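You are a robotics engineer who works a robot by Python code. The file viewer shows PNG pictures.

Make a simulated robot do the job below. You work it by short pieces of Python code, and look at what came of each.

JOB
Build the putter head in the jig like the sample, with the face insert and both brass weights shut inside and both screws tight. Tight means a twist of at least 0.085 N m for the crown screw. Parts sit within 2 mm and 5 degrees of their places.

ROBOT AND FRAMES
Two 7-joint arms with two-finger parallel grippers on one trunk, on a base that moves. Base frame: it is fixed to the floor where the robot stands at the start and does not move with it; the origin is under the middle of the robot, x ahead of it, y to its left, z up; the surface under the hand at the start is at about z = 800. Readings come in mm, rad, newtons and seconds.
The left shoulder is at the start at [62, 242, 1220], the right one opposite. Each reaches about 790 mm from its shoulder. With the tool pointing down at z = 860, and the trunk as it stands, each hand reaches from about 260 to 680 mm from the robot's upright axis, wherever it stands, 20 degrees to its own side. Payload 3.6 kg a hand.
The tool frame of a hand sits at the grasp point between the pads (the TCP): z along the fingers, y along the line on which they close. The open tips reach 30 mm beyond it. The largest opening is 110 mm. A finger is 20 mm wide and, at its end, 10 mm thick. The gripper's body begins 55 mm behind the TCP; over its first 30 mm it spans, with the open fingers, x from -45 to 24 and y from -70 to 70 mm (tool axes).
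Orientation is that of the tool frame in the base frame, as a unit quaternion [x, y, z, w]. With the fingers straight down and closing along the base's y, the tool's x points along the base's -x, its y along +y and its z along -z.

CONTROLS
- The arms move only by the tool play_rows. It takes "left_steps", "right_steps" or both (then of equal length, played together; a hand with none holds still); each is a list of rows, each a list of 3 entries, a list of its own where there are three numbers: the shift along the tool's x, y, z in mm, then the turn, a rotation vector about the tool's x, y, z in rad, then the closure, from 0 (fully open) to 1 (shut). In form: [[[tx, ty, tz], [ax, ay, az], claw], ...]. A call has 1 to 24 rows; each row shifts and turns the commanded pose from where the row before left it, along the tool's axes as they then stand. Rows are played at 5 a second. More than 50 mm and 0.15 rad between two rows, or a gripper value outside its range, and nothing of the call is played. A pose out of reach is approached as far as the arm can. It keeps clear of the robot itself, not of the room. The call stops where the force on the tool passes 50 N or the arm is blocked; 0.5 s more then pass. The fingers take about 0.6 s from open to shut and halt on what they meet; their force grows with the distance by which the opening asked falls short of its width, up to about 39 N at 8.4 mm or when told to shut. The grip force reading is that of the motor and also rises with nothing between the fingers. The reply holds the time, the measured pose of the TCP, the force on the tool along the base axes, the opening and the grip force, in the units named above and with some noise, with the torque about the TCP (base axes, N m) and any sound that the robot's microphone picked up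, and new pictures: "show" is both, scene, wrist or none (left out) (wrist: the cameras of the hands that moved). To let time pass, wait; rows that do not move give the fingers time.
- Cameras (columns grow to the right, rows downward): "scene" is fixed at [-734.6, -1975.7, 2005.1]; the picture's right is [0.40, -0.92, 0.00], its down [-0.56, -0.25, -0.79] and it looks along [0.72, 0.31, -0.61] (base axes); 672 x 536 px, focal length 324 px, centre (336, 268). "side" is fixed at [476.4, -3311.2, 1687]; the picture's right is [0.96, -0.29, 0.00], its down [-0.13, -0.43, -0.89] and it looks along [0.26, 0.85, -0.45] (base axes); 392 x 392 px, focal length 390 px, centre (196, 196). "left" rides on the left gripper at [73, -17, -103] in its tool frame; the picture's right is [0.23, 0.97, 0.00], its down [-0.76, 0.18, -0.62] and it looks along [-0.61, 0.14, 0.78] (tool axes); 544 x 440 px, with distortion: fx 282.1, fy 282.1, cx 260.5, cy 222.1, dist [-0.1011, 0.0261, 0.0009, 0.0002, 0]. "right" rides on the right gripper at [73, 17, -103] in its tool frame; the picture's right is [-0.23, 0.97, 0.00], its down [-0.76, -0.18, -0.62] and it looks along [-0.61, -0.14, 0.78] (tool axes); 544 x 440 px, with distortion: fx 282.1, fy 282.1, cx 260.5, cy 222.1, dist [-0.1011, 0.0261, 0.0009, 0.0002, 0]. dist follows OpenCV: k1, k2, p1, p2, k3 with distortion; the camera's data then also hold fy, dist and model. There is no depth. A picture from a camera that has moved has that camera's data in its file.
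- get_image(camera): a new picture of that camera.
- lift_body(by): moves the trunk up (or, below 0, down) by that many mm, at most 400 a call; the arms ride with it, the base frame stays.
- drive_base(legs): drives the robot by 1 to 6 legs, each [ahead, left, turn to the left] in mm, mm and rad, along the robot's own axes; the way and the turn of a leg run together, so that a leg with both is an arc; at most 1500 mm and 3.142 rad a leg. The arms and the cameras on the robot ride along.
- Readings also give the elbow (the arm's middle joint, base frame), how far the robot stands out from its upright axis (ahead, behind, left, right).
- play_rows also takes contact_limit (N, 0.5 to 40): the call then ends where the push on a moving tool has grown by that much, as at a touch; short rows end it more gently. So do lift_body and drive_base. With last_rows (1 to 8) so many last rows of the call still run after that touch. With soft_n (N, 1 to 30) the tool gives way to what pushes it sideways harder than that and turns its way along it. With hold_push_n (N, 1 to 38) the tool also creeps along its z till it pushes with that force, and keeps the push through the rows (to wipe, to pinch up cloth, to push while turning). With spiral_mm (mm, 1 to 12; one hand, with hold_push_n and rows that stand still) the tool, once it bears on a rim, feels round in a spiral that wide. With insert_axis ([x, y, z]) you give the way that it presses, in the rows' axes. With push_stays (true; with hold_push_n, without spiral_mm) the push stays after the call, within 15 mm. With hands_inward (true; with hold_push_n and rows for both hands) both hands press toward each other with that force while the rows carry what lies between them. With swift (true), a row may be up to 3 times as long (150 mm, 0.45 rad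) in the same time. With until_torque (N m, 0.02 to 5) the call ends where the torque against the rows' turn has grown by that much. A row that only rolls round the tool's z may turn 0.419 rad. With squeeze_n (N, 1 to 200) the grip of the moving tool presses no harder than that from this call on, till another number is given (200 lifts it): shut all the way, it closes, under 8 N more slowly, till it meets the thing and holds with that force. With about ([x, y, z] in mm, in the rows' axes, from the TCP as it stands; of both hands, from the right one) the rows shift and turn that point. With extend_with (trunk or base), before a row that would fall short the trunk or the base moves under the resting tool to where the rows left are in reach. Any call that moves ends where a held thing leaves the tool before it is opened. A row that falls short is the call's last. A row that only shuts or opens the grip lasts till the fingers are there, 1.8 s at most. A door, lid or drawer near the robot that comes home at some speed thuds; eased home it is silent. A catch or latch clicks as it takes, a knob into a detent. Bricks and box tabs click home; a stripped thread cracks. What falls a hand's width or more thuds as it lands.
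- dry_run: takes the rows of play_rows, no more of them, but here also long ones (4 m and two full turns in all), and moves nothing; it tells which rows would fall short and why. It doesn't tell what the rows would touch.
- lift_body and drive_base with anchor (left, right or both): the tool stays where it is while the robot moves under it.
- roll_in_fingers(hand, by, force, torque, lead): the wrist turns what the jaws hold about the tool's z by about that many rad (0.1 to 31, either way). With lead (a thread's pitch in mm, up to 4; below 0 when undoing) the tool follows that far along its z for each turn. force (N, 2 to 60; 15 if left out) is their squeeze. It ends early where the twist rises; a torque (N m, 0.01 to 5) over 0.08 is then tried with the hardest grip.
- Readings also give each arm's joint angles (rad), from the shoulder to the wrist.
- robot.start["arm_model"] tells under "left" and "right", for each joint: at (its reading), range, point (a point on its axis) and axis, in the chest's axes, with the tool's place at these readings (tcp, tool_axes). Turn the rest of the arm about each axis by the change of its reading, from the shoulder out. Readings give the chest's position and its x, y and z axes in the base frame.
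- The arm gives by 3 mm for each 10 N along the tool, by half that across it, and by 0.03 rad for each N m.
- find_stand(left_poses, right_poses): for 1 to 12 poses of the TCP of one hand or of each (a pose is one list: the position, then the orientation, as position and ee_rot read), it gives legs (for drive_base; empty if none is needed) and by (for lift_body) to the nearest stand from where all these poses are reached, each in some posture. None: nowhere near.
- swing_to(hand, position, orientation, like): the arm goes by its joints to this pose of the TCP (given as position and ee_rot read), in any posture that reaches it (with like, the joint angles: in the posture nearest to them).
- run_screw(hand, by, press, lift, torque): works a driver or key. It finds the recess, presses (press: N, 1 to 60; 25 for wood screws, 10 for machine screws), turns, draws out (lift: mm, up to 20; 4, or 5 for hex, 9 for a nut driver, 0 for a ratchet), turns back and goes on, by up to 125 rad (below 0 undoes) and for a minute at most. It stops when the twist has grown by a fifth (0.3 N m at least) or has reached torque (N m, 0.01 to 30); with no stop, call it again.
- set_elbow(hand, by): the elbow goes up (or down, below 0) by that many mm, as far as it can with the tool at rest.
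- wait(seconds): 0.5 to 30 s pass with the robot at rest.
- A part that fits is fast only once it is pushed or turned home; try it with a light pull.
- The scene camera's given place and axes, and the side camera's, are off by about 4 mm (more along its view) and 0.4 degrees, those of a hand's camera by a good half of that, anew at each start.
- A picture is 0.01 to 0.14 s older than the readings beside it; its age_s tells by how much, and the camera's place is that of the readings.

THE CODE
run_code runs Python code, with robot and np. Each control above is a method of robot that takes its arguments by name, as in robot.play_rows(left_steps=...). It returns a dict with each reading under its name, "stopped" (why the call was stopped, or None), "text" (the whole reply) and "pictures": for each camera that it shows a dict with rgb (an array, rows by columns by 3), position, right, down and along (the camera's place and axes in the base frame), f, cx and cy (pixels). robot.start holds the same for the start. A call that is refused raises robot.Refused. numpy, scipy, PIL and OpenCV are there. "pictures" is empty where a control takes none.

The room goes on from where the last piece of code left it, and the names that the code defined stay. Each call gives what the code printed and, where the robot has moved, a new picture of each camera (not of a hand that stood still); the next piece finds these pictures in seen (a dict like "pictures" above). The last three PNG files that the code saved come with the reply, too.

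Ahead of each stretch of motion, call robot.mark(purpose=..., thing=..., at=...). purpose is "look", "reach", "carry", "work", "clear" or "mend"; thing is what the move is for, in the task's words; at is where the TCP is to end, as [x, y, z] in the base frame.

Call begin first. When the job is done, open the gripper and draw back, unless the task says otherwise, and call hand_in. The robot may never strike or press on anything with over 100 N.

Request:
begin()

```text
The code runs in /workdir/runs/start0.
t: 0.0
left_position: [416.2, 182.1, 1080.6]
left_ee_rot: [0.0, 1.0, 0.0, 0.0]
left_wrist_force: [0.3, -0.6, 0.1]
left_moment: [-0.02, 0.0, 0.0]
left_width: 109.9
left_grasp_force: 0.1
left_joint angles: [1.719, 0.799, -1.436, 2.051, 2.379, -2.1, 1.976]
left_elbow: [299.4, 444.9, 1230.5]
right_position: [414.7, -535.7, 1097.1]
right_ee_rot: [0.0, 1.0, 0.0, -0.001]
right_wrist_force: [-0.1, 0.0, -0.7]
right_moment: [0.04, 0.0, 0.0]
right_width: 109.7
right_grasp_force: 0.1
right_joint angles: [1.679, -0.047, 1.349, 1.583, 0.771, 2.246, 0.803]
right_elbow: [375.3, -252.6, 1223.8]
trunk travel left (down, up): [-336.0, 427.0]
robot x, y, heading: [1.5, -1.1, -0.003]
stands out: [475.0, 273.0, 510.0, 605.0]
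chest position: [42.5, -0.1, 1222.4]
chest axes: [[0.993, 0.0, -0.1179], [0.0, 1.0, 0.0], [0.1179, 0.0, 0.993]]
at 0 s; pictures: scene, right, left, side
```

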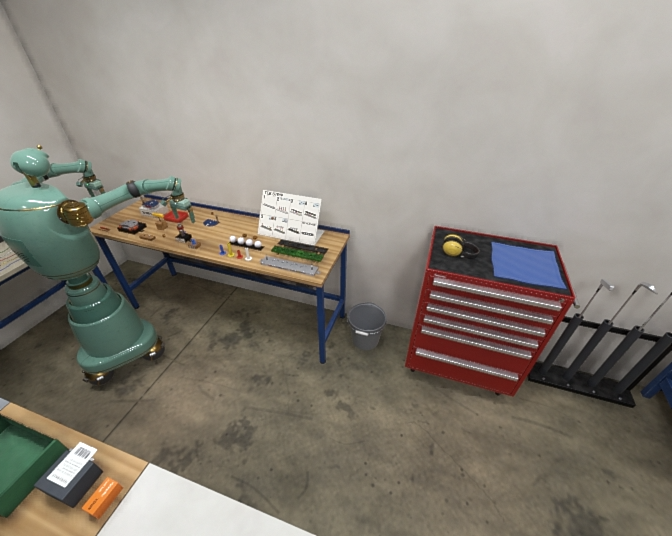

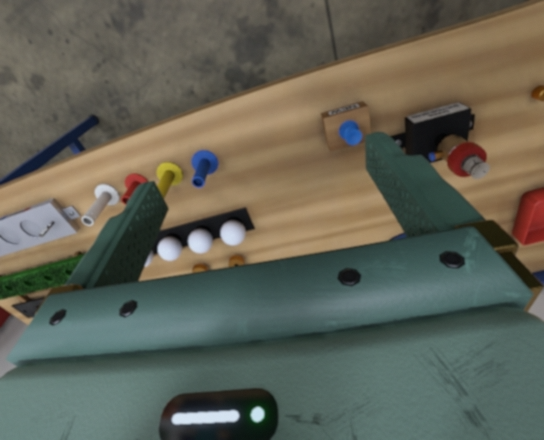

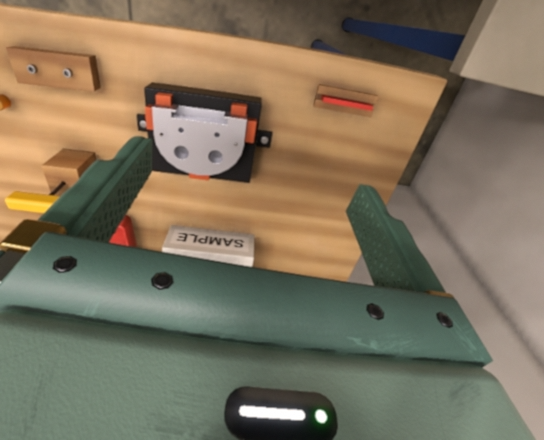

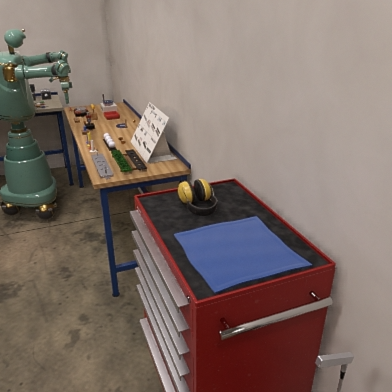

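```python
import cv2, numpy as np
from PIL import Image
P=robot.start['pictures']
print(robot.start.keys())
for k,v in P.items():
    print(k, {a:(b if a!='rgb' else b.shape) for a,b in v.items()})
def crop(p,x0,y0,x1,y1,s,name):
    im=p['rgb'] if isinstance(p,dict) else p
    c=cv2.resize(np.ascontiguousarray(im[y0:y1,x0:x1]),None,fx=s,fy=s,interpolation=cv2.INTER_CUBIC)
    Image.fromarray(c).save(name)
crop(P['scene'],80,160,360,300,5,'a.png')
crop(P['side'],50,80,200,200,7,'b.png')
crop(P['left'],0,0,544,300,2.5,'c.png')
print(robot.start['arm_model'])
```

```text
dict_keys(['stopped', 'text', 't', 'left_position', 'left_ee_rot', 'left_wrist_force', 'left_moment', 'left_width', 'left_grasp_force', 'left_joint angles', 'left_elbow', 'right_position', 'right_ee_rot', 'right_wrist_force', 'right_moment', 'right_width', 'right_grasp_force', 'right_joint angles', 'right_elbow', 'trunk travel left (down, up)', 'robot x, y, heading', 'stands out', 'chest position', 'chest axes', 'pictures', 'arm_model'])
scene {'position': array([ -734.6, -1975.7,  2005.1]), 'right': array([ 0.3991, -0.9169,  0.    ]), 'down': array([-0.5635, -0.2452, -0.7889]), 'along': array([ 0.7234,  0.3148, -0.6145]), 'f': 324.5, 'cx': 336.0, 'cy': 268.0, 'age_s': 0.097, 'rgb': (536, 672, 3)}
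right {'position': array([ 343. , -517.8, 1198.2]), 'right': array([2.271e-01, 9.738e-01, 1.000e-04]), 'down': array([ 0.762 , -0.1777,  0.6227]), 'along': array([ 0.6065, -0.1414, -0.7824]), 'f': 282.1, 'cx': 260.5, 'cy': 222.1, 'fy': 282.1, 'dist': array([-0.1011,  0.0261,  0.0009,  0.0002,  0.    ]), 'model': 'radial', 'age_s': 0.036, 'rgb': (440, 544, 3)}
left {'position': array([ 343.3,  165.6, 1183.1]), 'right': array([-0.2259,  0.9742, -0.0023]), 'down': array([0.7615, 0.1782, 0.6232]), 'along': array([ 0.6075,  0.139 , -0.782 ]), 'f': 282.1, 'cx': 260.5, 'cy': 222.1, 'fy': 282.1, 'dist': array([-0.1011,  0.0261,  0.0009,  0.0002,  0.    ]), 'model': 'radial', 'age_s': 0.041, 'rgb': (440, 544, 3)}
side {'position': array([  476.4, -3311.2,  1687. ]), 'right': array([ 0.9571, -0.2898,  0.    ]), 'down': array([-0.1308, -0.432 , -0.8923]), 'along': array([ 0.2586,  0.8541, -0.4514]), 'f': 389.6, 'cx': 196.0, 'cy': 196.0, 'age_s': 0.106, 'rgb': (392, 392, 3)}
{'left': {'at': [1.71932, 0.79936, -1.43606, 2.05059, 2.37923, -2.09928, 1.97589], 'range': [[-1.15192, 2.96706], [-0.40143, 2.56563], [-2.56563, 2.56563], [0.03491, 2.51327], [-2.86234, 2.86234], [-2.86234, 2.86234], [-3.00197, 3.00197]], 'point': [[19.3, 173.7, 0.2], [19.3, 241.8, 0.2], [83.8, 308.9, 9.9], [254.3, 445.3, 39.4], [307.8, 367.6, 60.4], [364.1, 182.8, 92.5], [370.6, 182.7, 37.8]], 'axis': [[0.0, -1.0, 0.0], [-0.1485, 0.0, 0.9889], [-0.6894, -0.717, -0.1035], [0.2424, -0.0936, -0.9657], [-0.2873, 0.9437, -0.1636], [-0.8497, 0.341, 0.4022], [-0.1184, 0.0006, 0.993]], 'slides': [False, False, False, False, False, False, False], 'tcp': [386.6, 182.6, -96.2], 'tool_axes': [[-0.993, -0.0008, -0.1184], [-0.0007, 1.0, -0.0007], [0.1184, -0.0006, -0.993]]}, 'right': {'at': [1.67901, -0.04782, 1.34931, 1.58249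, 0.77213, 2.24659, 0.80233], 'range': [[-1.15192, 2.96706], [-0.40143, 2.56563], [-2.56563, 2.56563], [0.03491, 2.51327], [-2.86234, 2.86234], [-2.86234, 2.86234], [-3.00197, 3.00197]], 'point': [[19.3, -173.6, 0.2], [19.3, -241.7, 0.2], [112.3, -237.2, 10.4], [329.8, -255.2, 40.6], [359.7, -344.0, 64.3], [361.8, -534.9, 107.8], [368.4, -534.9, 53.2]], 'axis': [[0.0, -1.0, 0.0], [0.1086, 0.0, -0.9941], [0.993, 0.0478, 0.1084], [0.1163, -0.2195, -0.9687], [0.0108, -0.9749, 0.2222], [0.6776, -0.6018, -0.4227], [0.1183, -0.0005, -0.993]], 'slides': [False, False, False, False, False, False, False], 'tcp': [384.3, -535.0, -80.9], 'tool_axes': [[-0.993, -0.0004, -0.1183], [-0.0004, 1.0, -0.0005], [0.1183, -0.0005, -0.993]]}}
at 0 s; pictures: a.png, b.png, c.png
```

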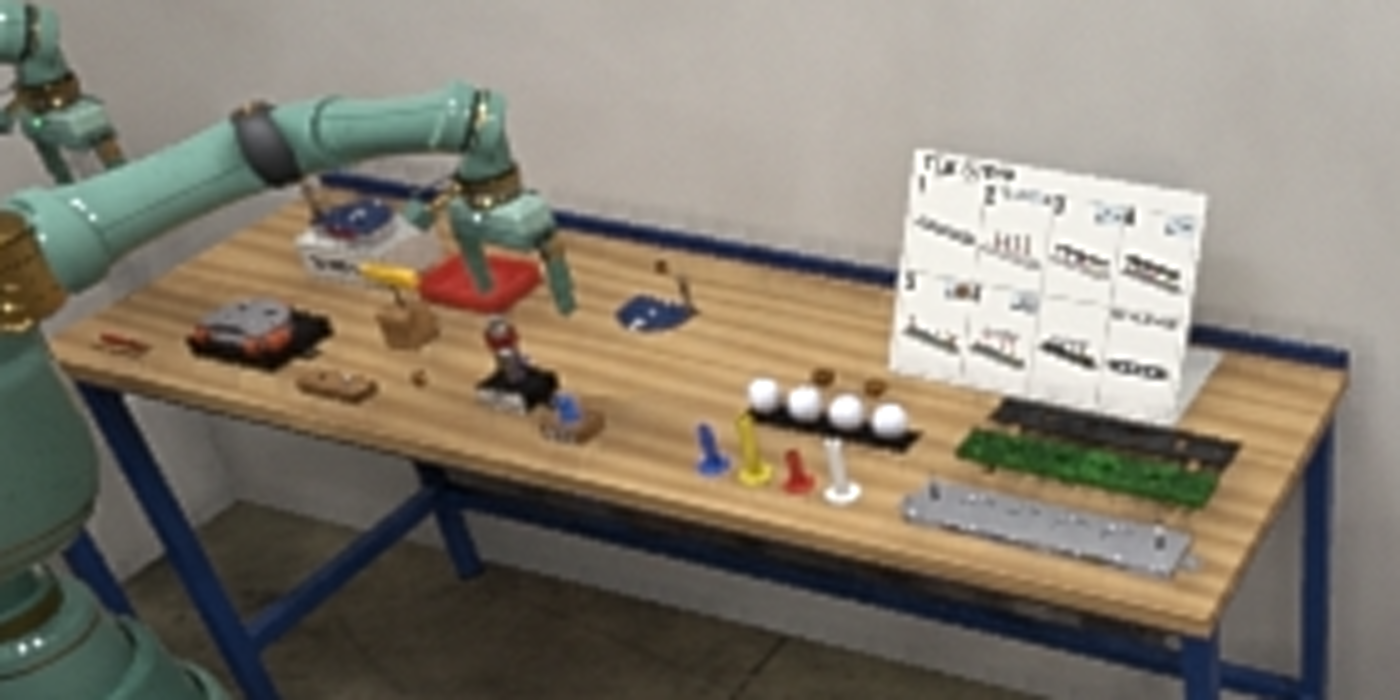

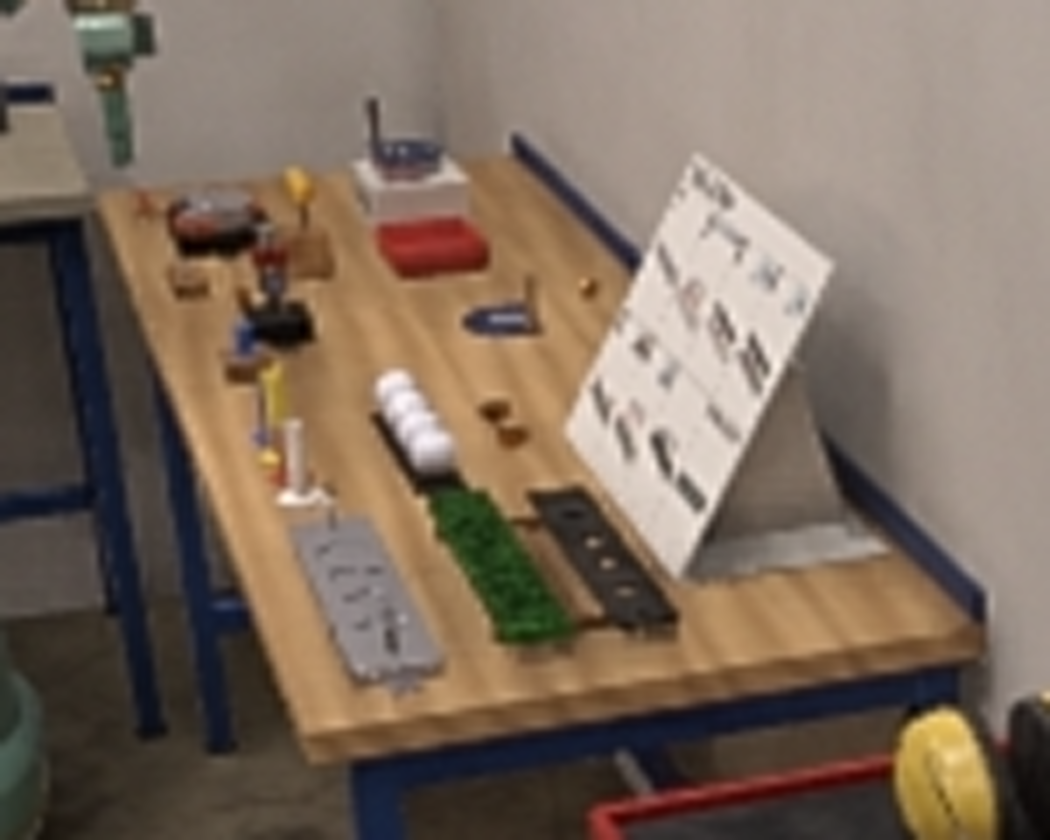

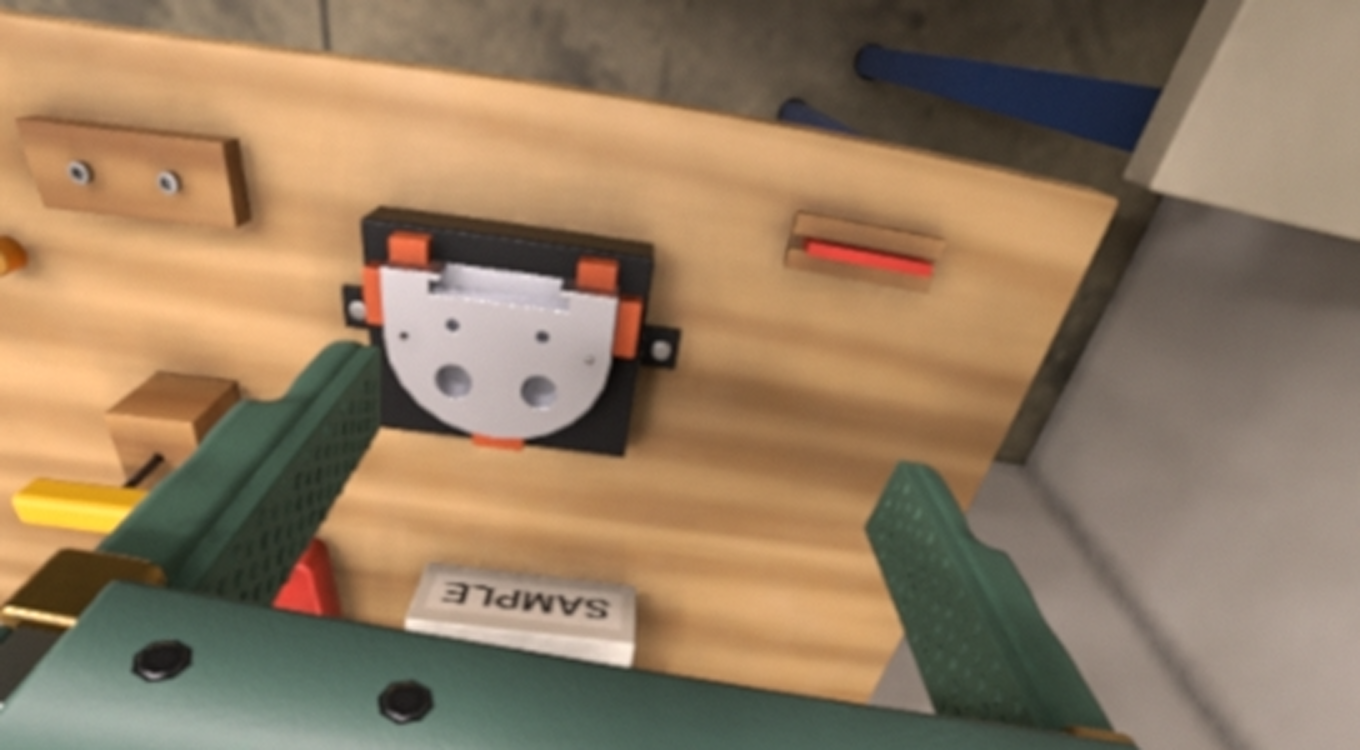

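```python
from scipy.spatial.transform import Rotation as R
def Kd(p):
    K=np.array([[p['f'],0,p['cx']],[0,p.get('fy',p['f']),p['cy']],[0,0,1.]])
    d=np.array(p.get('dist',np.zeros(5)),float)
    return K,d
def Rc(p):
    return np.array([p['right'],p['down'],p['along']],float)
def ray(p,u,v):
    K,d=Kd(p)
    n=cv2.undistortPointsIter(np.array([[[u,v]]],float),K,d,None,None,(cv2.TERM_CRITERIA_COUNT|cv2.TERM_CRITERIA_EPS,50,1e-9))[0,0]
    r=Rc(p).T@np.array([n[0],n[1],1.]);return np.array(p['position'],float),r/np.linalg.norm(r)
def onz(p,u,v,z):
    o,r=ray(p,u,v);return o+r*(z-o[2])/r[2]
def proj(p,X):
    X=np.atleast_2d(np.array(X,float));K,d=Kd(p)
    c=(X-p['position'])@Rc(p).T
    x=c[:,0]/c[:,2];y=c[:,1]/c[:,2];r2=x*x+y*y
    k=1+d[0]*r2+d[1]*r2**2+d[4]*r2**3
    xd=x*k+2*d[2]*x*y+d[3]*(r2+2*x*x);yd=y*k+d[2]*(r2+2*y*y)+2*d[3]*x*y
    uv=np.stack([K[0,0]*xd+K[0,2],K[1,1]*yd+K[1,2]],1)
    uv[(c[:,2]<=0)]=-1e4
    return uv
def tri(obs):
    A=np.zeros((3,3));b=np.zeros(3)
    rs=[ray(p,u,v) for p,u,v in obs]
    for o,r in rs:
        M=np.eye(3)-np.outer(r,r);A+=M;b+=M@o
    X=np.linalg.solve(A,b)
    return X,[round(float(np.linalg.norm(np.cross(X-o,r))),2) for o,r in rs]
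def ortho(p,x0,x1,y0,y1,z,s,name=None,grid=10):
    # top view: up=+x, left=+y
    xs=np.arange(x1,x0,-1/s);ys=np.arange(y1,y0,-1/s)
    YY,XX=np.meshgrid(ys,xs)
    uv=proj(p,np.stack([XX.ravel(),YY.ravel(),np.full(XX.size,z)],1)).astype(np.float32)
    im=cv2.remap(p['rgb'],uv[:,0].reshape(XX.shape),uv[:,1].reshape(XX.shape),cv2.INTER_CUBIC)
    im=np.ascontiguousarray(im)
    if grid:
        ov=im.copy()
        for x in np.arange(np.ceil(x0/grid)*grid,x1,grid):
            r=int(round((x1-x)*s));cv2.line(ov,(0,r),(im.shape[1],r),(0,255,255),1)
        for y in np.arange(np.ceil(y0/grid)*grid,y1,grid):
            c=int(round((y1-y)*s));cv2.line(ov,(c,0),(c,im.shape[0]),(0,255,255),1)
        im=cv2.addWeighted(ov,0.25,im,0.75,0)
        for x in np.arange(np.ceil(x0/grid)*grid,x1,grid):
            r=int(round((x1-x)*s));cv2.putText(im,'%d'%x,(0,r+4),0,0.4,(0,0,255),1)
        for y in np.arange(np.ceil(y0/grid)*grid,y1,grid):
            c=int(round((y1-y)*s));cv2.putText(im,'%d'%y,(c-12,12),0,0.4,(0,0,255),1)
    if name: Image.fromarray(im).save(name)
    return im
np.set_printoptions(precision=2,suppress=True)
L=P['left'];Rr=P['right'];S=P['scene'];Sd=P['side']
for n,(u,v,z) in dict(tablecorner=(1115/2.5,202/2.5,800),insert=(868/2.5,258/2.5,815),screw1=(79/2.5,172/2.5,815),screw2=(169/2.5,183/2.5,815),w1=(453/2.5,381/2.5,830),w2=(538/2.5,392/2.5,830),brass=(2,102,808)).items():
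    print(n,onz(L,u,v,z))
def sc(u,v): return (S,80+u/5-.4,160+v/5-.4)
def sd(u,v): return (Sd,50+u/7-.43,80+v/7-.43)
print('corner',tri([sc(1218,630),sd(305,735)]))
print('far brass',tri([sc(661,267),sd(587,286)]), onz(*sc(661,267),806))
print('near brass',onz(*sc(419,378),806))
print('crown',tri([sc(655,313),sd(500,320)]))
print('knobs',tri([sc(823,377),sd(497,411)]),tri([sc(875,387),sd(512,431)]))
print('key',tri([sc(390,274),sd(298,185)]))
print('sample',tri([sc(355,215),sd(408,152)]))
print('red',tri([sc(480,280),sd(432,240)]))
print('body',tri([sc(250,315),sd(215,203),(L,198,135)]))
ortho(S,300,1000,-1300,500,800,0.8,'a.png',100)
crop(Rr,250,0,544,260,4,'b.png')
ortho(L,330,720,-100,450,810,2.5,'c.png',50)
```

```text
tablecorner [357.34 415.02 800.  ]
insert [415.26 294.79 815.  ]
screw1 [457.1  -99.67 815.  ]
screw2 [454.   -54.43 815.  ]
w1 [524.39  96.44 830.  ]
w2 [520.87 142.59 830.  ]
brass [ 510.91 -157.07  808.  ]
corner (array([  496.93, -1361.57,   808.73]), [0.66, 0.66])
far brass (array([ 883.33, -256.08,  829.48]), [6.63, 6.63]) [ 926.81 -211.68  806.  ]
near brass [ 539.21 -120.68  806.  ]
crown (array([ 775.43, -335.22,  823.44]), [8.59, 8.59])
knobs (array([ 731.62, -659.03,  824.03]), [6.53, 6.53]) (array([ 735.83, -740.91,  828.05]), [5.11, 5.11])
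key (array([585.73, -71.73, 924.15]), [8.3, 8.3])
sample (array([730.21, 164.1 , 899.47]), [8.25, 8.25])
red (array([730.7 , -56.07, 841.97]), [5.34, 5.34])
body (array([489.56, 119.27, 862.73]), [12.53, 6.38, 8.09])
at 0 s; pictures: a.png, b.png, c.png
```

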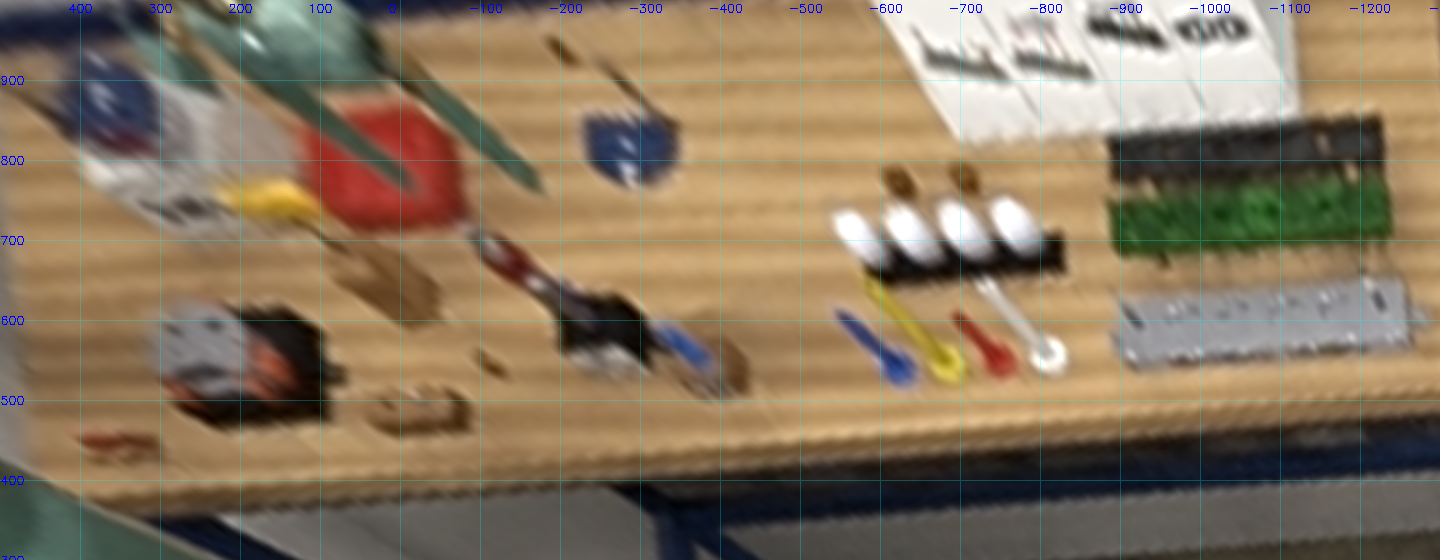

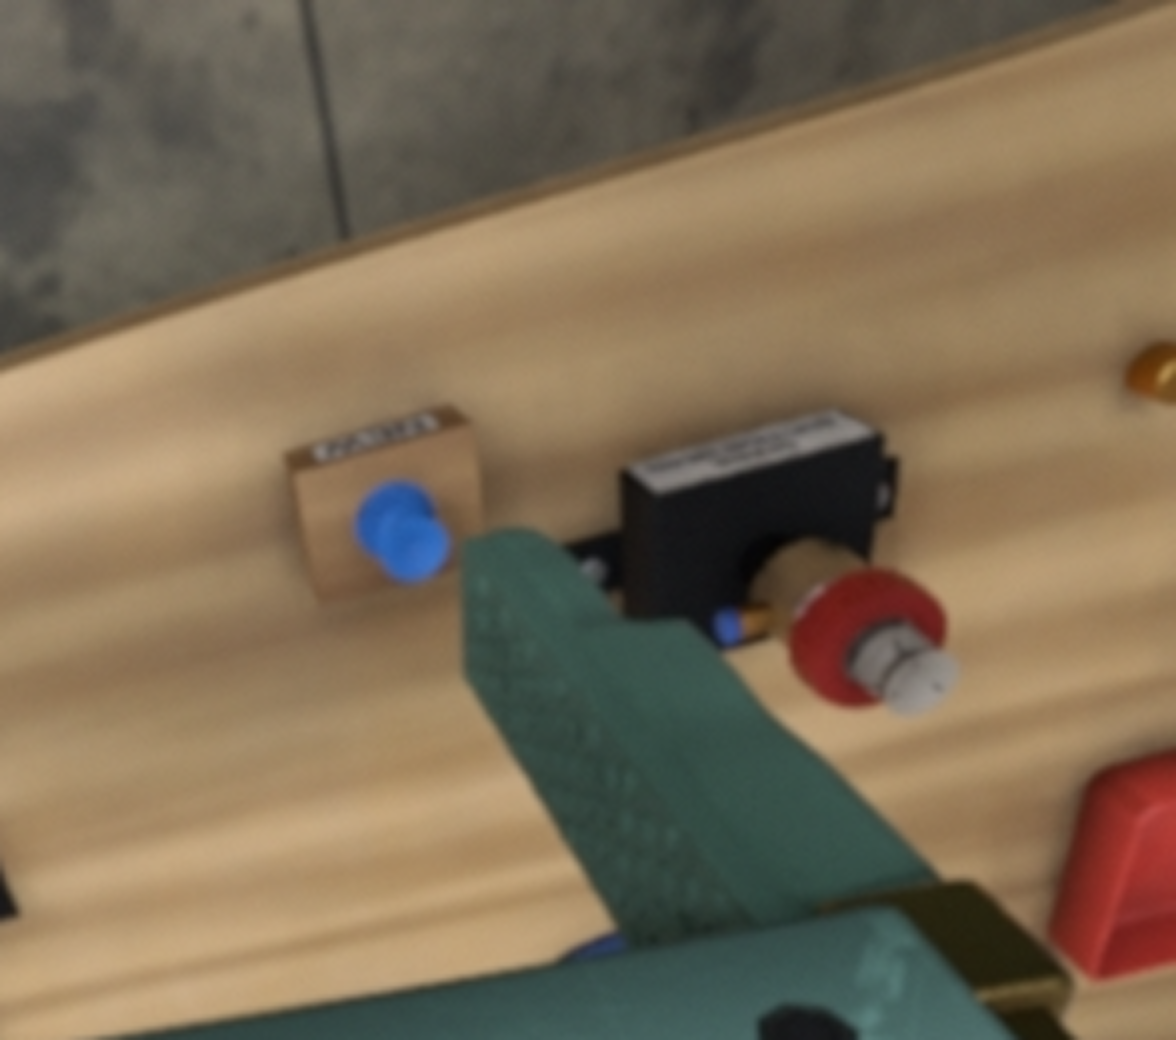

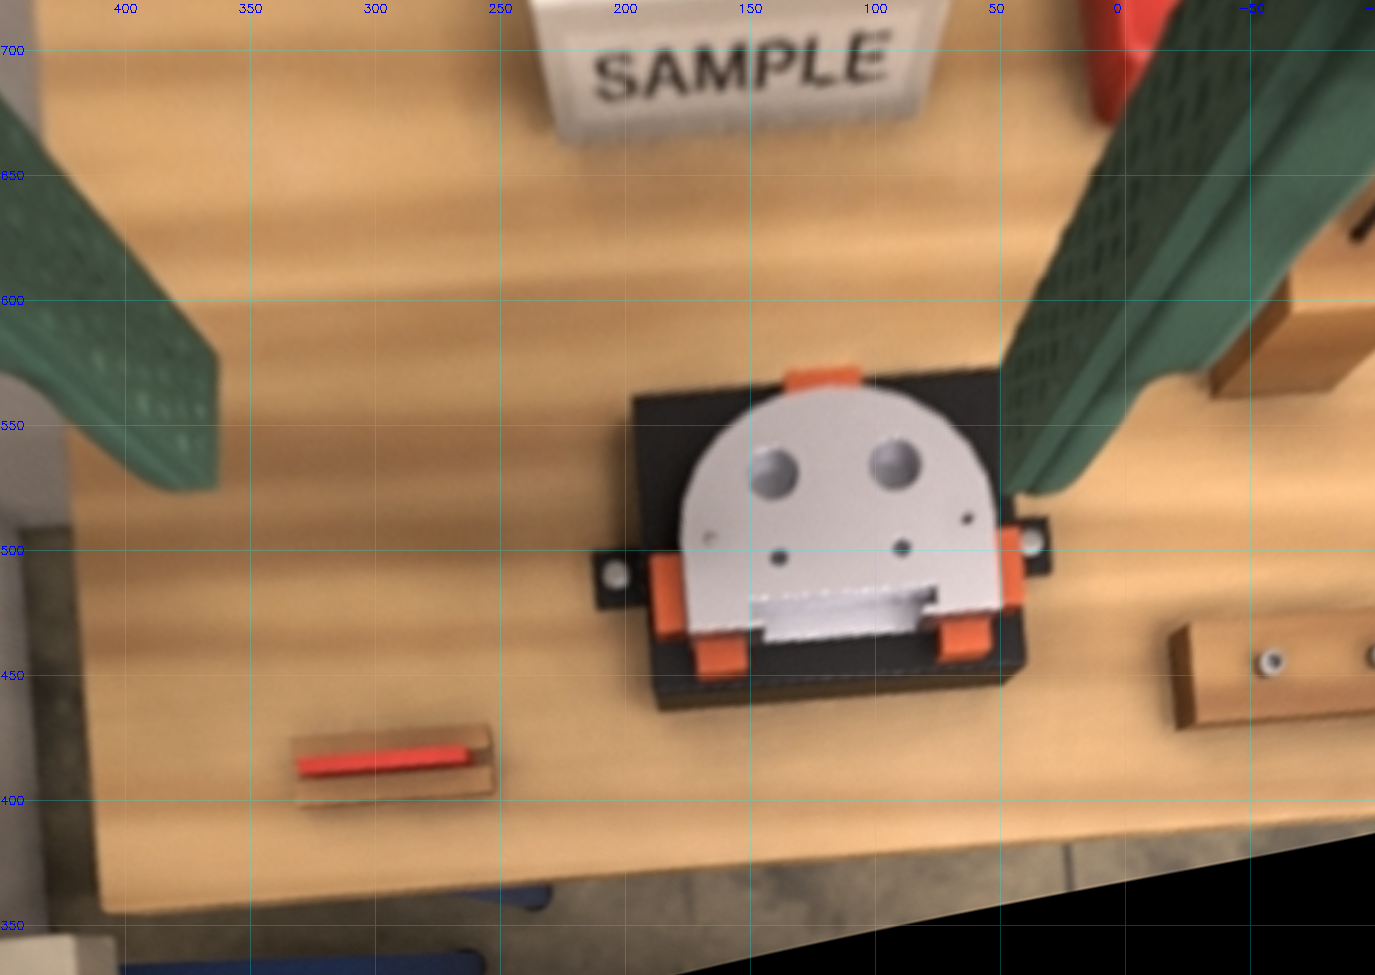

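```python
def avg(cam,n=6):
    ps=[robot.get_image(camera=cam)['pictures'][cam] for i in range(n)]
    p=dict(ps[-1]);p['rgb']=np.clip(np.mean([q['rgb'].astype(float) for q in ps],0)+.5,0,255).astype(np.uint8)
    for k in ['position','right','down','along']:
        p[k]=np.mean([q[k] for q in ps],0)
    return p
R0=R.from_quat([0,1,0,0])
def ori(yaw=0,pitch=0,roll=0):
    # yaw about base z (deg); pitch>0 tips the fingers forward (away from the camera side)
    return R.from_euler('z',yaw,degrees=True)*R.from_euler('y',-pitch,degrees=True)*R.from_euler('x',roll,degrees=True)*R0
print(ori(0,20).as_matrix())
def pose(p,o): return [float(a) for a in list(p)+list(o.as_quat())]
for nm,ps in dict(brass=[pose([900,-245,835],ori(0))],brass20=[pose([890,-245,835],ori(0,20))],brass35=[pose([885,-245,832],ori(0,35))],crown=[pose([790,-320,840],ori(0))],crown90=[pose([790,-320,840],ori(90))],crownm90=[pose([790,-320,840],ori(-90))],
   both=[pose([900,-245,835],ori(0)),pose([520,96,870],ori(0)),pose([790,-320,840],ori(-90)),pose([500,115,880],ori(90))]).items():
    try:
        r=robot.find_stand(right_poses=ps);print(nm,r['text'])
    except Exception as e: print(nm,e)
S=avg('scene',10);Sd=avg('side',10);L0=avg('left');R0p=avg('right')
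crop(S,130,185,240,240,12,'a.png')
crop(Sd,60,85,150,145,14,'b.png')
crop(L0,130,70,390,200,5.5,'c.png')
```

```text
[[-0.94  0.    0.34]
 [ 0.    1.    0.  ]
 [-0.34  0.   -0.94]]
brass legs: [[225.0, -75.0, 0.0], [0.0, 0.0, 0.524]]
by: -100.0
brass20 legs: [[150.0, 0.0, 0.0], [0.0, 0.0, 0.262]]
by: -200.0
brass35 legs: [[225.0, 0.0, 0.0]]
by: -100.0
crown legs: [[225.0, -75.0, 0.0]]
by: -100.0
crown90 legs: [[225.0, -75.0, 0.0]]
by: -100.0
crownm90 legs: [[225.0, -75.0, 0.0]]
by: -100.0
both legs: [[225.0, -75.0, 0.0], [0.0, 0.0, 0.524]]
by: -100.0
at 0 s; pictures: scene, side, a.png, b.png, c.png
```

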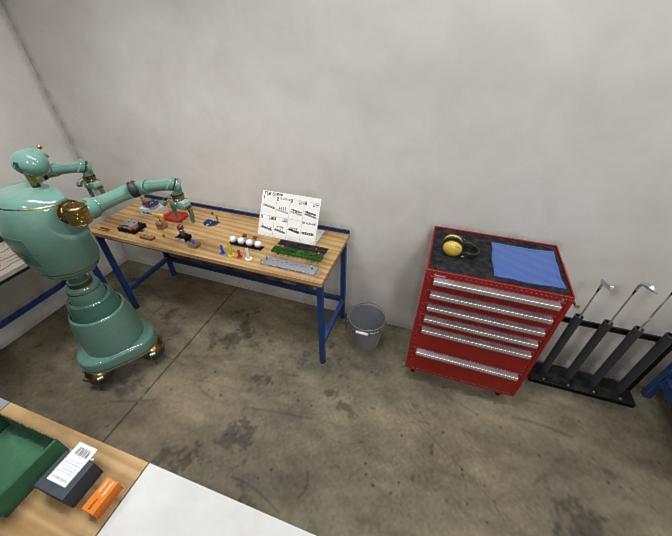

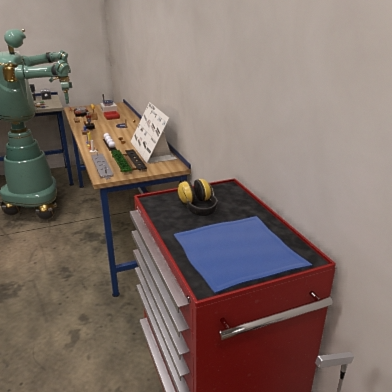

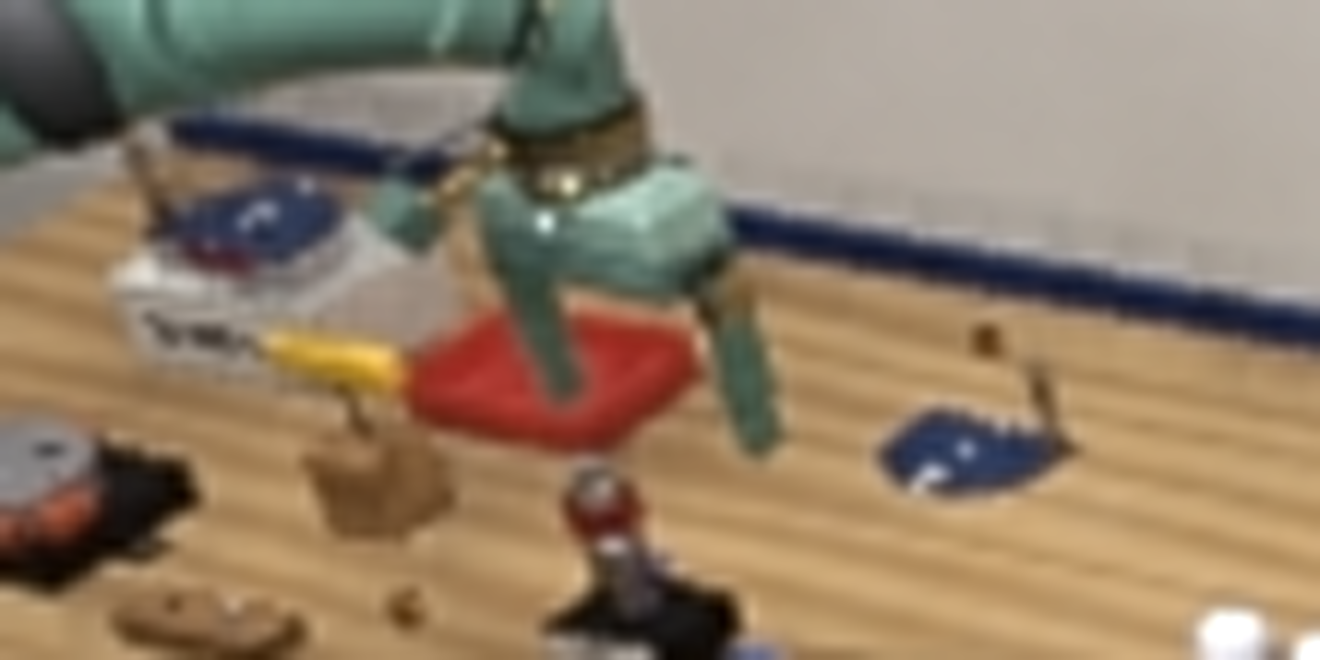

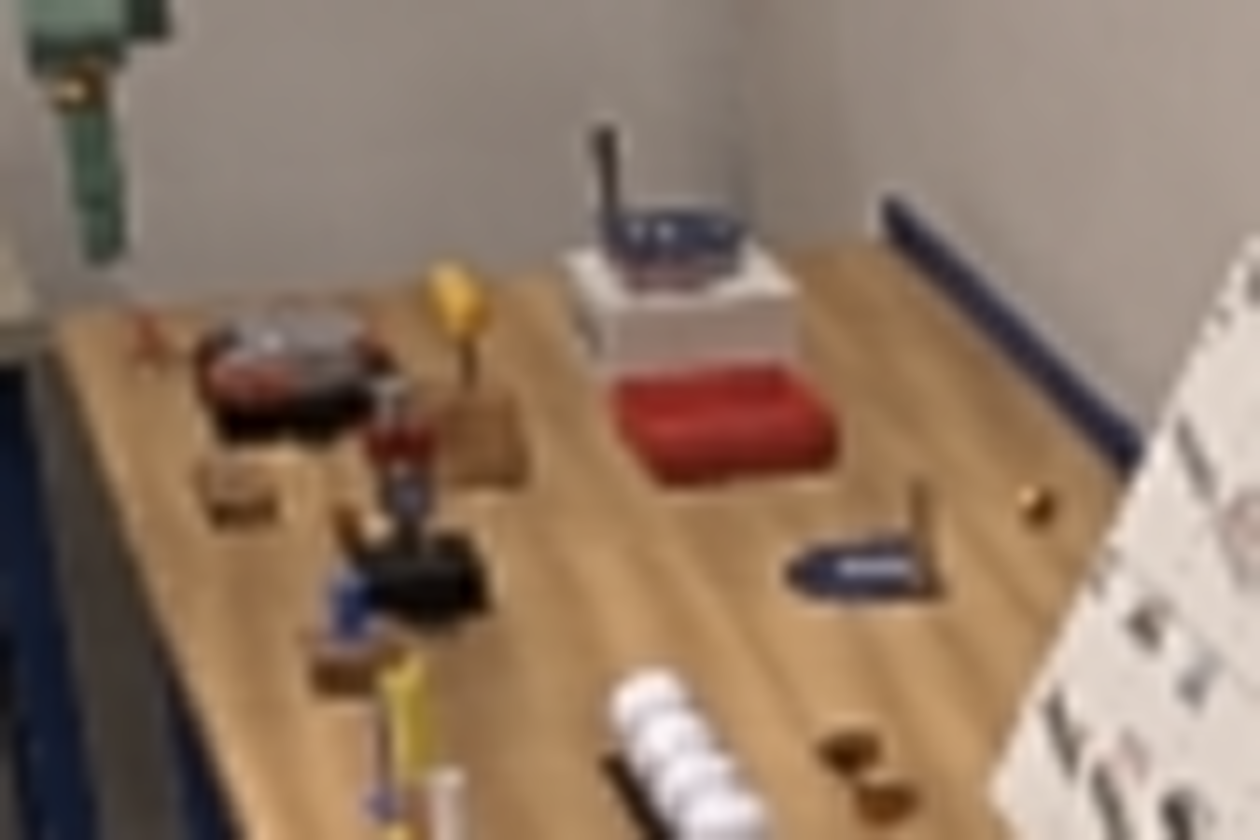

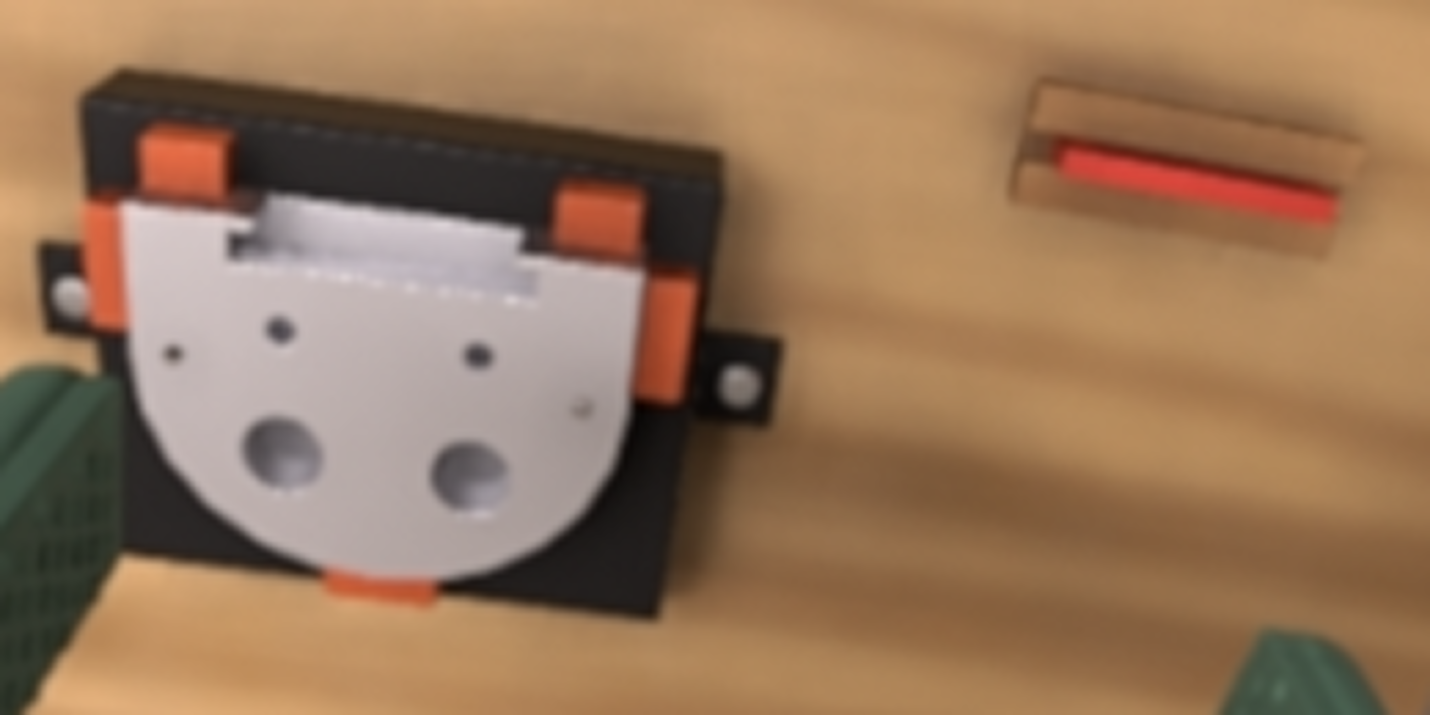

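```python
st=robot.get_image(camera='left')
def tp(st,h): return np.array(st[h+'_position'],float),R.from_quat(st[h+'_ee_rot'])
print(st['left_position'],st['left_ee_rot'],st['right_position'],st['right_ee_rot'])
def mark_crop(p,pts,x0,y0,x1,y1,s,name=None,lines=(),gam=1.0):
    im=p['rgb'][y0:y1,x0:x1]
    if gam!=1: im=(255*(im/255.)**gam).astype(np.uint8)
    c=cv2.resize(np.ascontiguousarray(im),None,fx=s,fy=s,interpolation=cv2.INTER_CUBIC)
    f=lambda uv:(int(round((uv[0]-x0+.5)*s-.5)),int(round((uv[1]-y0+.5)*s-.5)))
    if len(pts):
        for uv in proj(p,pts): cv2.circle(c,f(uv),2,(255,0,255),-1)
    for ln in lines:
        uv=proj(p,ln)
        for a,b in zip(uv[:-1],uv[1:]): cv2.line(c,f(a),f(b),(0,255,0),1,cv2.LINE_AA)
    if name: Image.fromarray(c).save(name)
    return c
for h,p,nm in (('left',L0,'a.png'),('right',R0p,'b.png')):
    t,o=tp(st,h)
    print(h,o.inv().apply(p['position']-t),o.inv().apply(Rc(p)).round(4).tolist())
    ln=[[t+o.apply([x,sg*55,z]) for x,z in ((10,-40),(10,30),(-10,30),(-10,-40))] for sg in (1,-1)]
    mark_crop(p,[],20,100,520,330,3,nm,ln,0.7)
```

```text
Traceback (most recent call last):
  File "code4", line 4, in <module>
    print(st['left_position'],st['left_ee_rot'],st['right_position'],st['right_ee_rot'])
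          ~~^^^^^^^^^^^^^^^^^
KeyError: 'left_position'
at 0 s; pictures: none, as the robot has not moved
```

```python
print(st.keys(),st['text'])
st=robot.start
def mark_crop(p,pts,x0,y0,x1,y1,s,name=None,lines=(),gam=1.0):
    im=p['rgb'][y0:y1,x0:x1]
    if gam!=1: im=(255*(im/255.)**gam).astype(np.uint8)
    c=cv2.resize(np.ascontiguousarray(im),None,fx=s,fy=s,interpolation=cv2.INTER_CUBIC)
    f=lambda uv:(int(round((uv[0]-x0+.5)*s-.5)),int(round((uv[1]-y0+.5)*s-.5)))
    if len(pts):
        for uv in proj(p,pts): cv2.circle(c,f(uv),2,(255,0,255),-1)
    for ln in lines:
        uv=proj(p,ln)
        for a,b in zip(uv[:-1],uv[1:]): cv2.line(c,f(a),f(b),(0,255,0),1,cv2.LINE_AA)
    if name: Image.fromarray(c).save(name)
    return c
for h,p,nm in (('left',L0,'a.png'),('right',R0p,'b.png')):
    t,o=tp(st,h);print(st[h+'_position'],list(st[h+'_ee_rot']))
    print(h,o.inv().apply(p['position']-t),o.inv().apply(Rc(p)).round(4).tolist())
    ln=[[t+o.apply([x,sg*55,z]) for x,z in ((10,-40),(10,30),(-10,30),(-10,-40))] for sg in (1,-1)]
    mark_crop(p,[],20,100,520,330,3,nm,ln,0.7)
```

```text
dict_keys(['stopped', 'text', 'taken', 'pictures']) taken
[416.2, 182.1, 1080.6] [0.0, 1.0, 0.0, 0.0]
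left [  72.9  -16.5 -102.5] [[0.2259, 0.9742, 0.0023], [-0.7615, 0.1782, -0.6232], [-0.6075, 0.139, 0.782]]
[414.7, -535.7, 1097.1] [0.0, 1.0, 0.0, -0.001]
right [  71.9    17.9  -100.96] [[-0.2271, 0.9738, -0.0006], [-0.7608, -0.1777, -0.6242], [-0.6081, -0.1414, 0.7812]]
at 0 s; pictures: a.png, b.png
```

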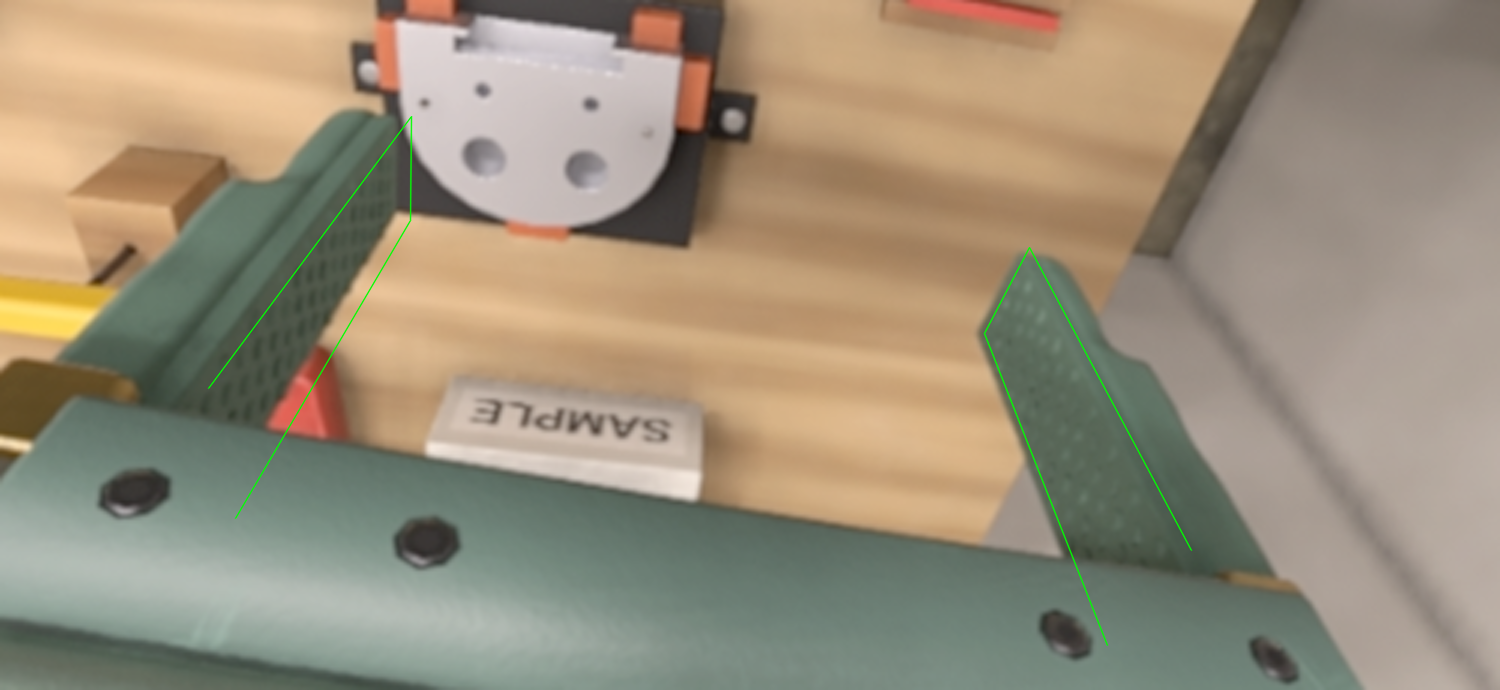

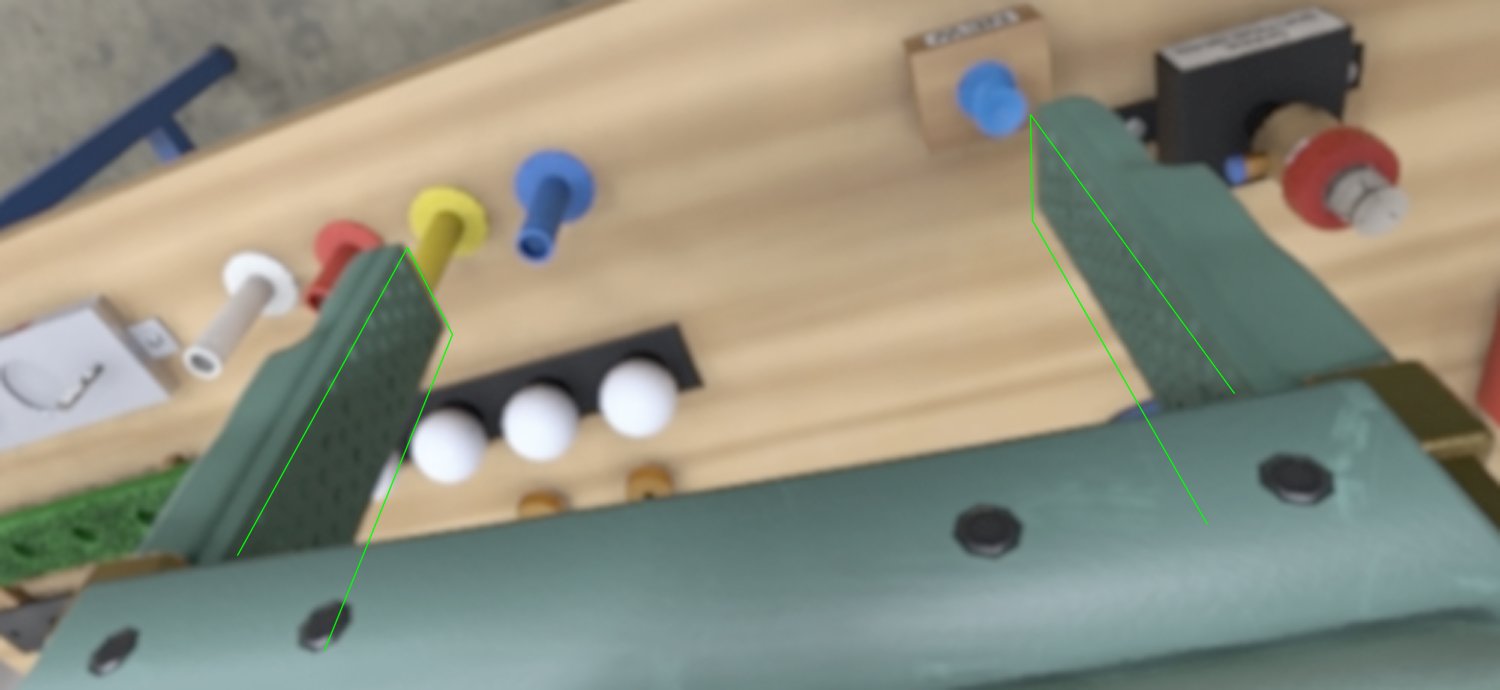

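```python
np.set_printoptions(precision=3,suppress=True,linewidth=160)
for i in range(4):
    st=robot.wait(seconds=0.5)
    pl=robot.get_image(camera='left')['pictures']['left'];pr=robot.get_image(camera='right')['pictures']['right']
    print(st['left_position'],st['left_ee_rot'],pl['position'],pl['along'].tolist(),'|',st['right_position'],st['right_ee_rot'],pr['position'])
print(st['text'])
for i in range(4):
    pr=robot.get_image(camera='right')['pictures']['right'];print(pr['position'],pr['along'].tolist())
```

```text
[416.2, 182.0, 1080.6] [0.0, 1.0, 0.0, 0.0] [ 343.3  165.6 1183.1] [0.6073, 0.139, -0.7822] | [414.8, -535.6, 1097.0] [0.0, 1.0, 0.0, -0.001] [ 343.  -517.8 1198.1]
[416.2, 182.0, 1080.6] [0.0, 1.0, 0.0, 0.0] [ 343.3  165.6 1183.1] [0.6075, 0.139, -0.7821] | [414.7, -535.6, 1097.1] [0.0, 1.0, 0.0, -0.001] [ 343.  -517.8 1198.2]
[416.2, 182.1, 1080.6] [0.0, 1.0, 0.0, 0.0] [ 343.3  165.6 1183.1] [0.6074, 0.139, -0.7821] | [414.7, -535.7, 1097.1] [0.0, 1.0, 0.0, -0.001] [ 343.  -517.8 1198.2]
[416.2, 182.1, 1080.6] [0.0, 1.0, 0.0, 0.0] [ 343.3  165.6 1183.1] [0.6074, 0.139, -0.7821] | [414.7, -535.7, 1097.1] [0.0, 1.0, 0.0, -0.001] [ 343.  -517.8 1198.2]
t: 2.0
left_position: [416.2, 182.1, 1080.6]
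left_ee_rot: [0.0, 1.0, 0.0, 0.0]
left_wrist_force: [0.0, -0.9, 0.1]
left_mean force: [0.14, -0.06, -0.29]
left_moment: [0.0, 0.0, -0.02]
left_width: 109.9
left_grasp_force: 0.0
left_joint angles: [1.719, 0.799, -1.436, 2.051, 2.379, -2.1, 1.976]
left_elbow: [301.4, 445.7, 1234.1]
right_position: [414.7, -535.7, 1097.1]
right_ee_rot: [0.0, 1.0, 0.0, -0.001]
right_wrist_force: [-0.4, 0.0, 0.8]
right_mean force: [-0.16, -0.15, 0.09]
right_moment: [-0.04, -0.04, 0.02]
right_width: 109.7
right_grasp_force: 0.1
right_joint angles: [1.679, -0.047, 1.349, 1.583, 0.771, 2.246, 0.803]
right_elbow: [375.3, -252.6, 1223.8]
trunk travel left (down, up): [-336.0, 427.0]
robot x, y, heading: [1.5, -1.1, -0.003]
stands out: [475.0, 273.0, 510.0, 605.0]
chest position: [42.5, -0.1, 1222.4]
chest axes: [[0.993, 0.0, -0.1179], [0.0, 1.0, 0.0], [0.1179, 0.0, 0.993]]
[ 343.  -517.8 1198.2] [0.6065, -0.1413, -0.7824]
[ 343.  -517.8 1198.2] [0.6065, -0.1413, -0.7824]
[ 343.  -517.8 1198.2] [0.6065, -0.1413, -0.7824]
[ 343.  -517.8 1198.2] [0.6065, -0.1413, -0.7824]
at 2 s; pictures: scene, side
```

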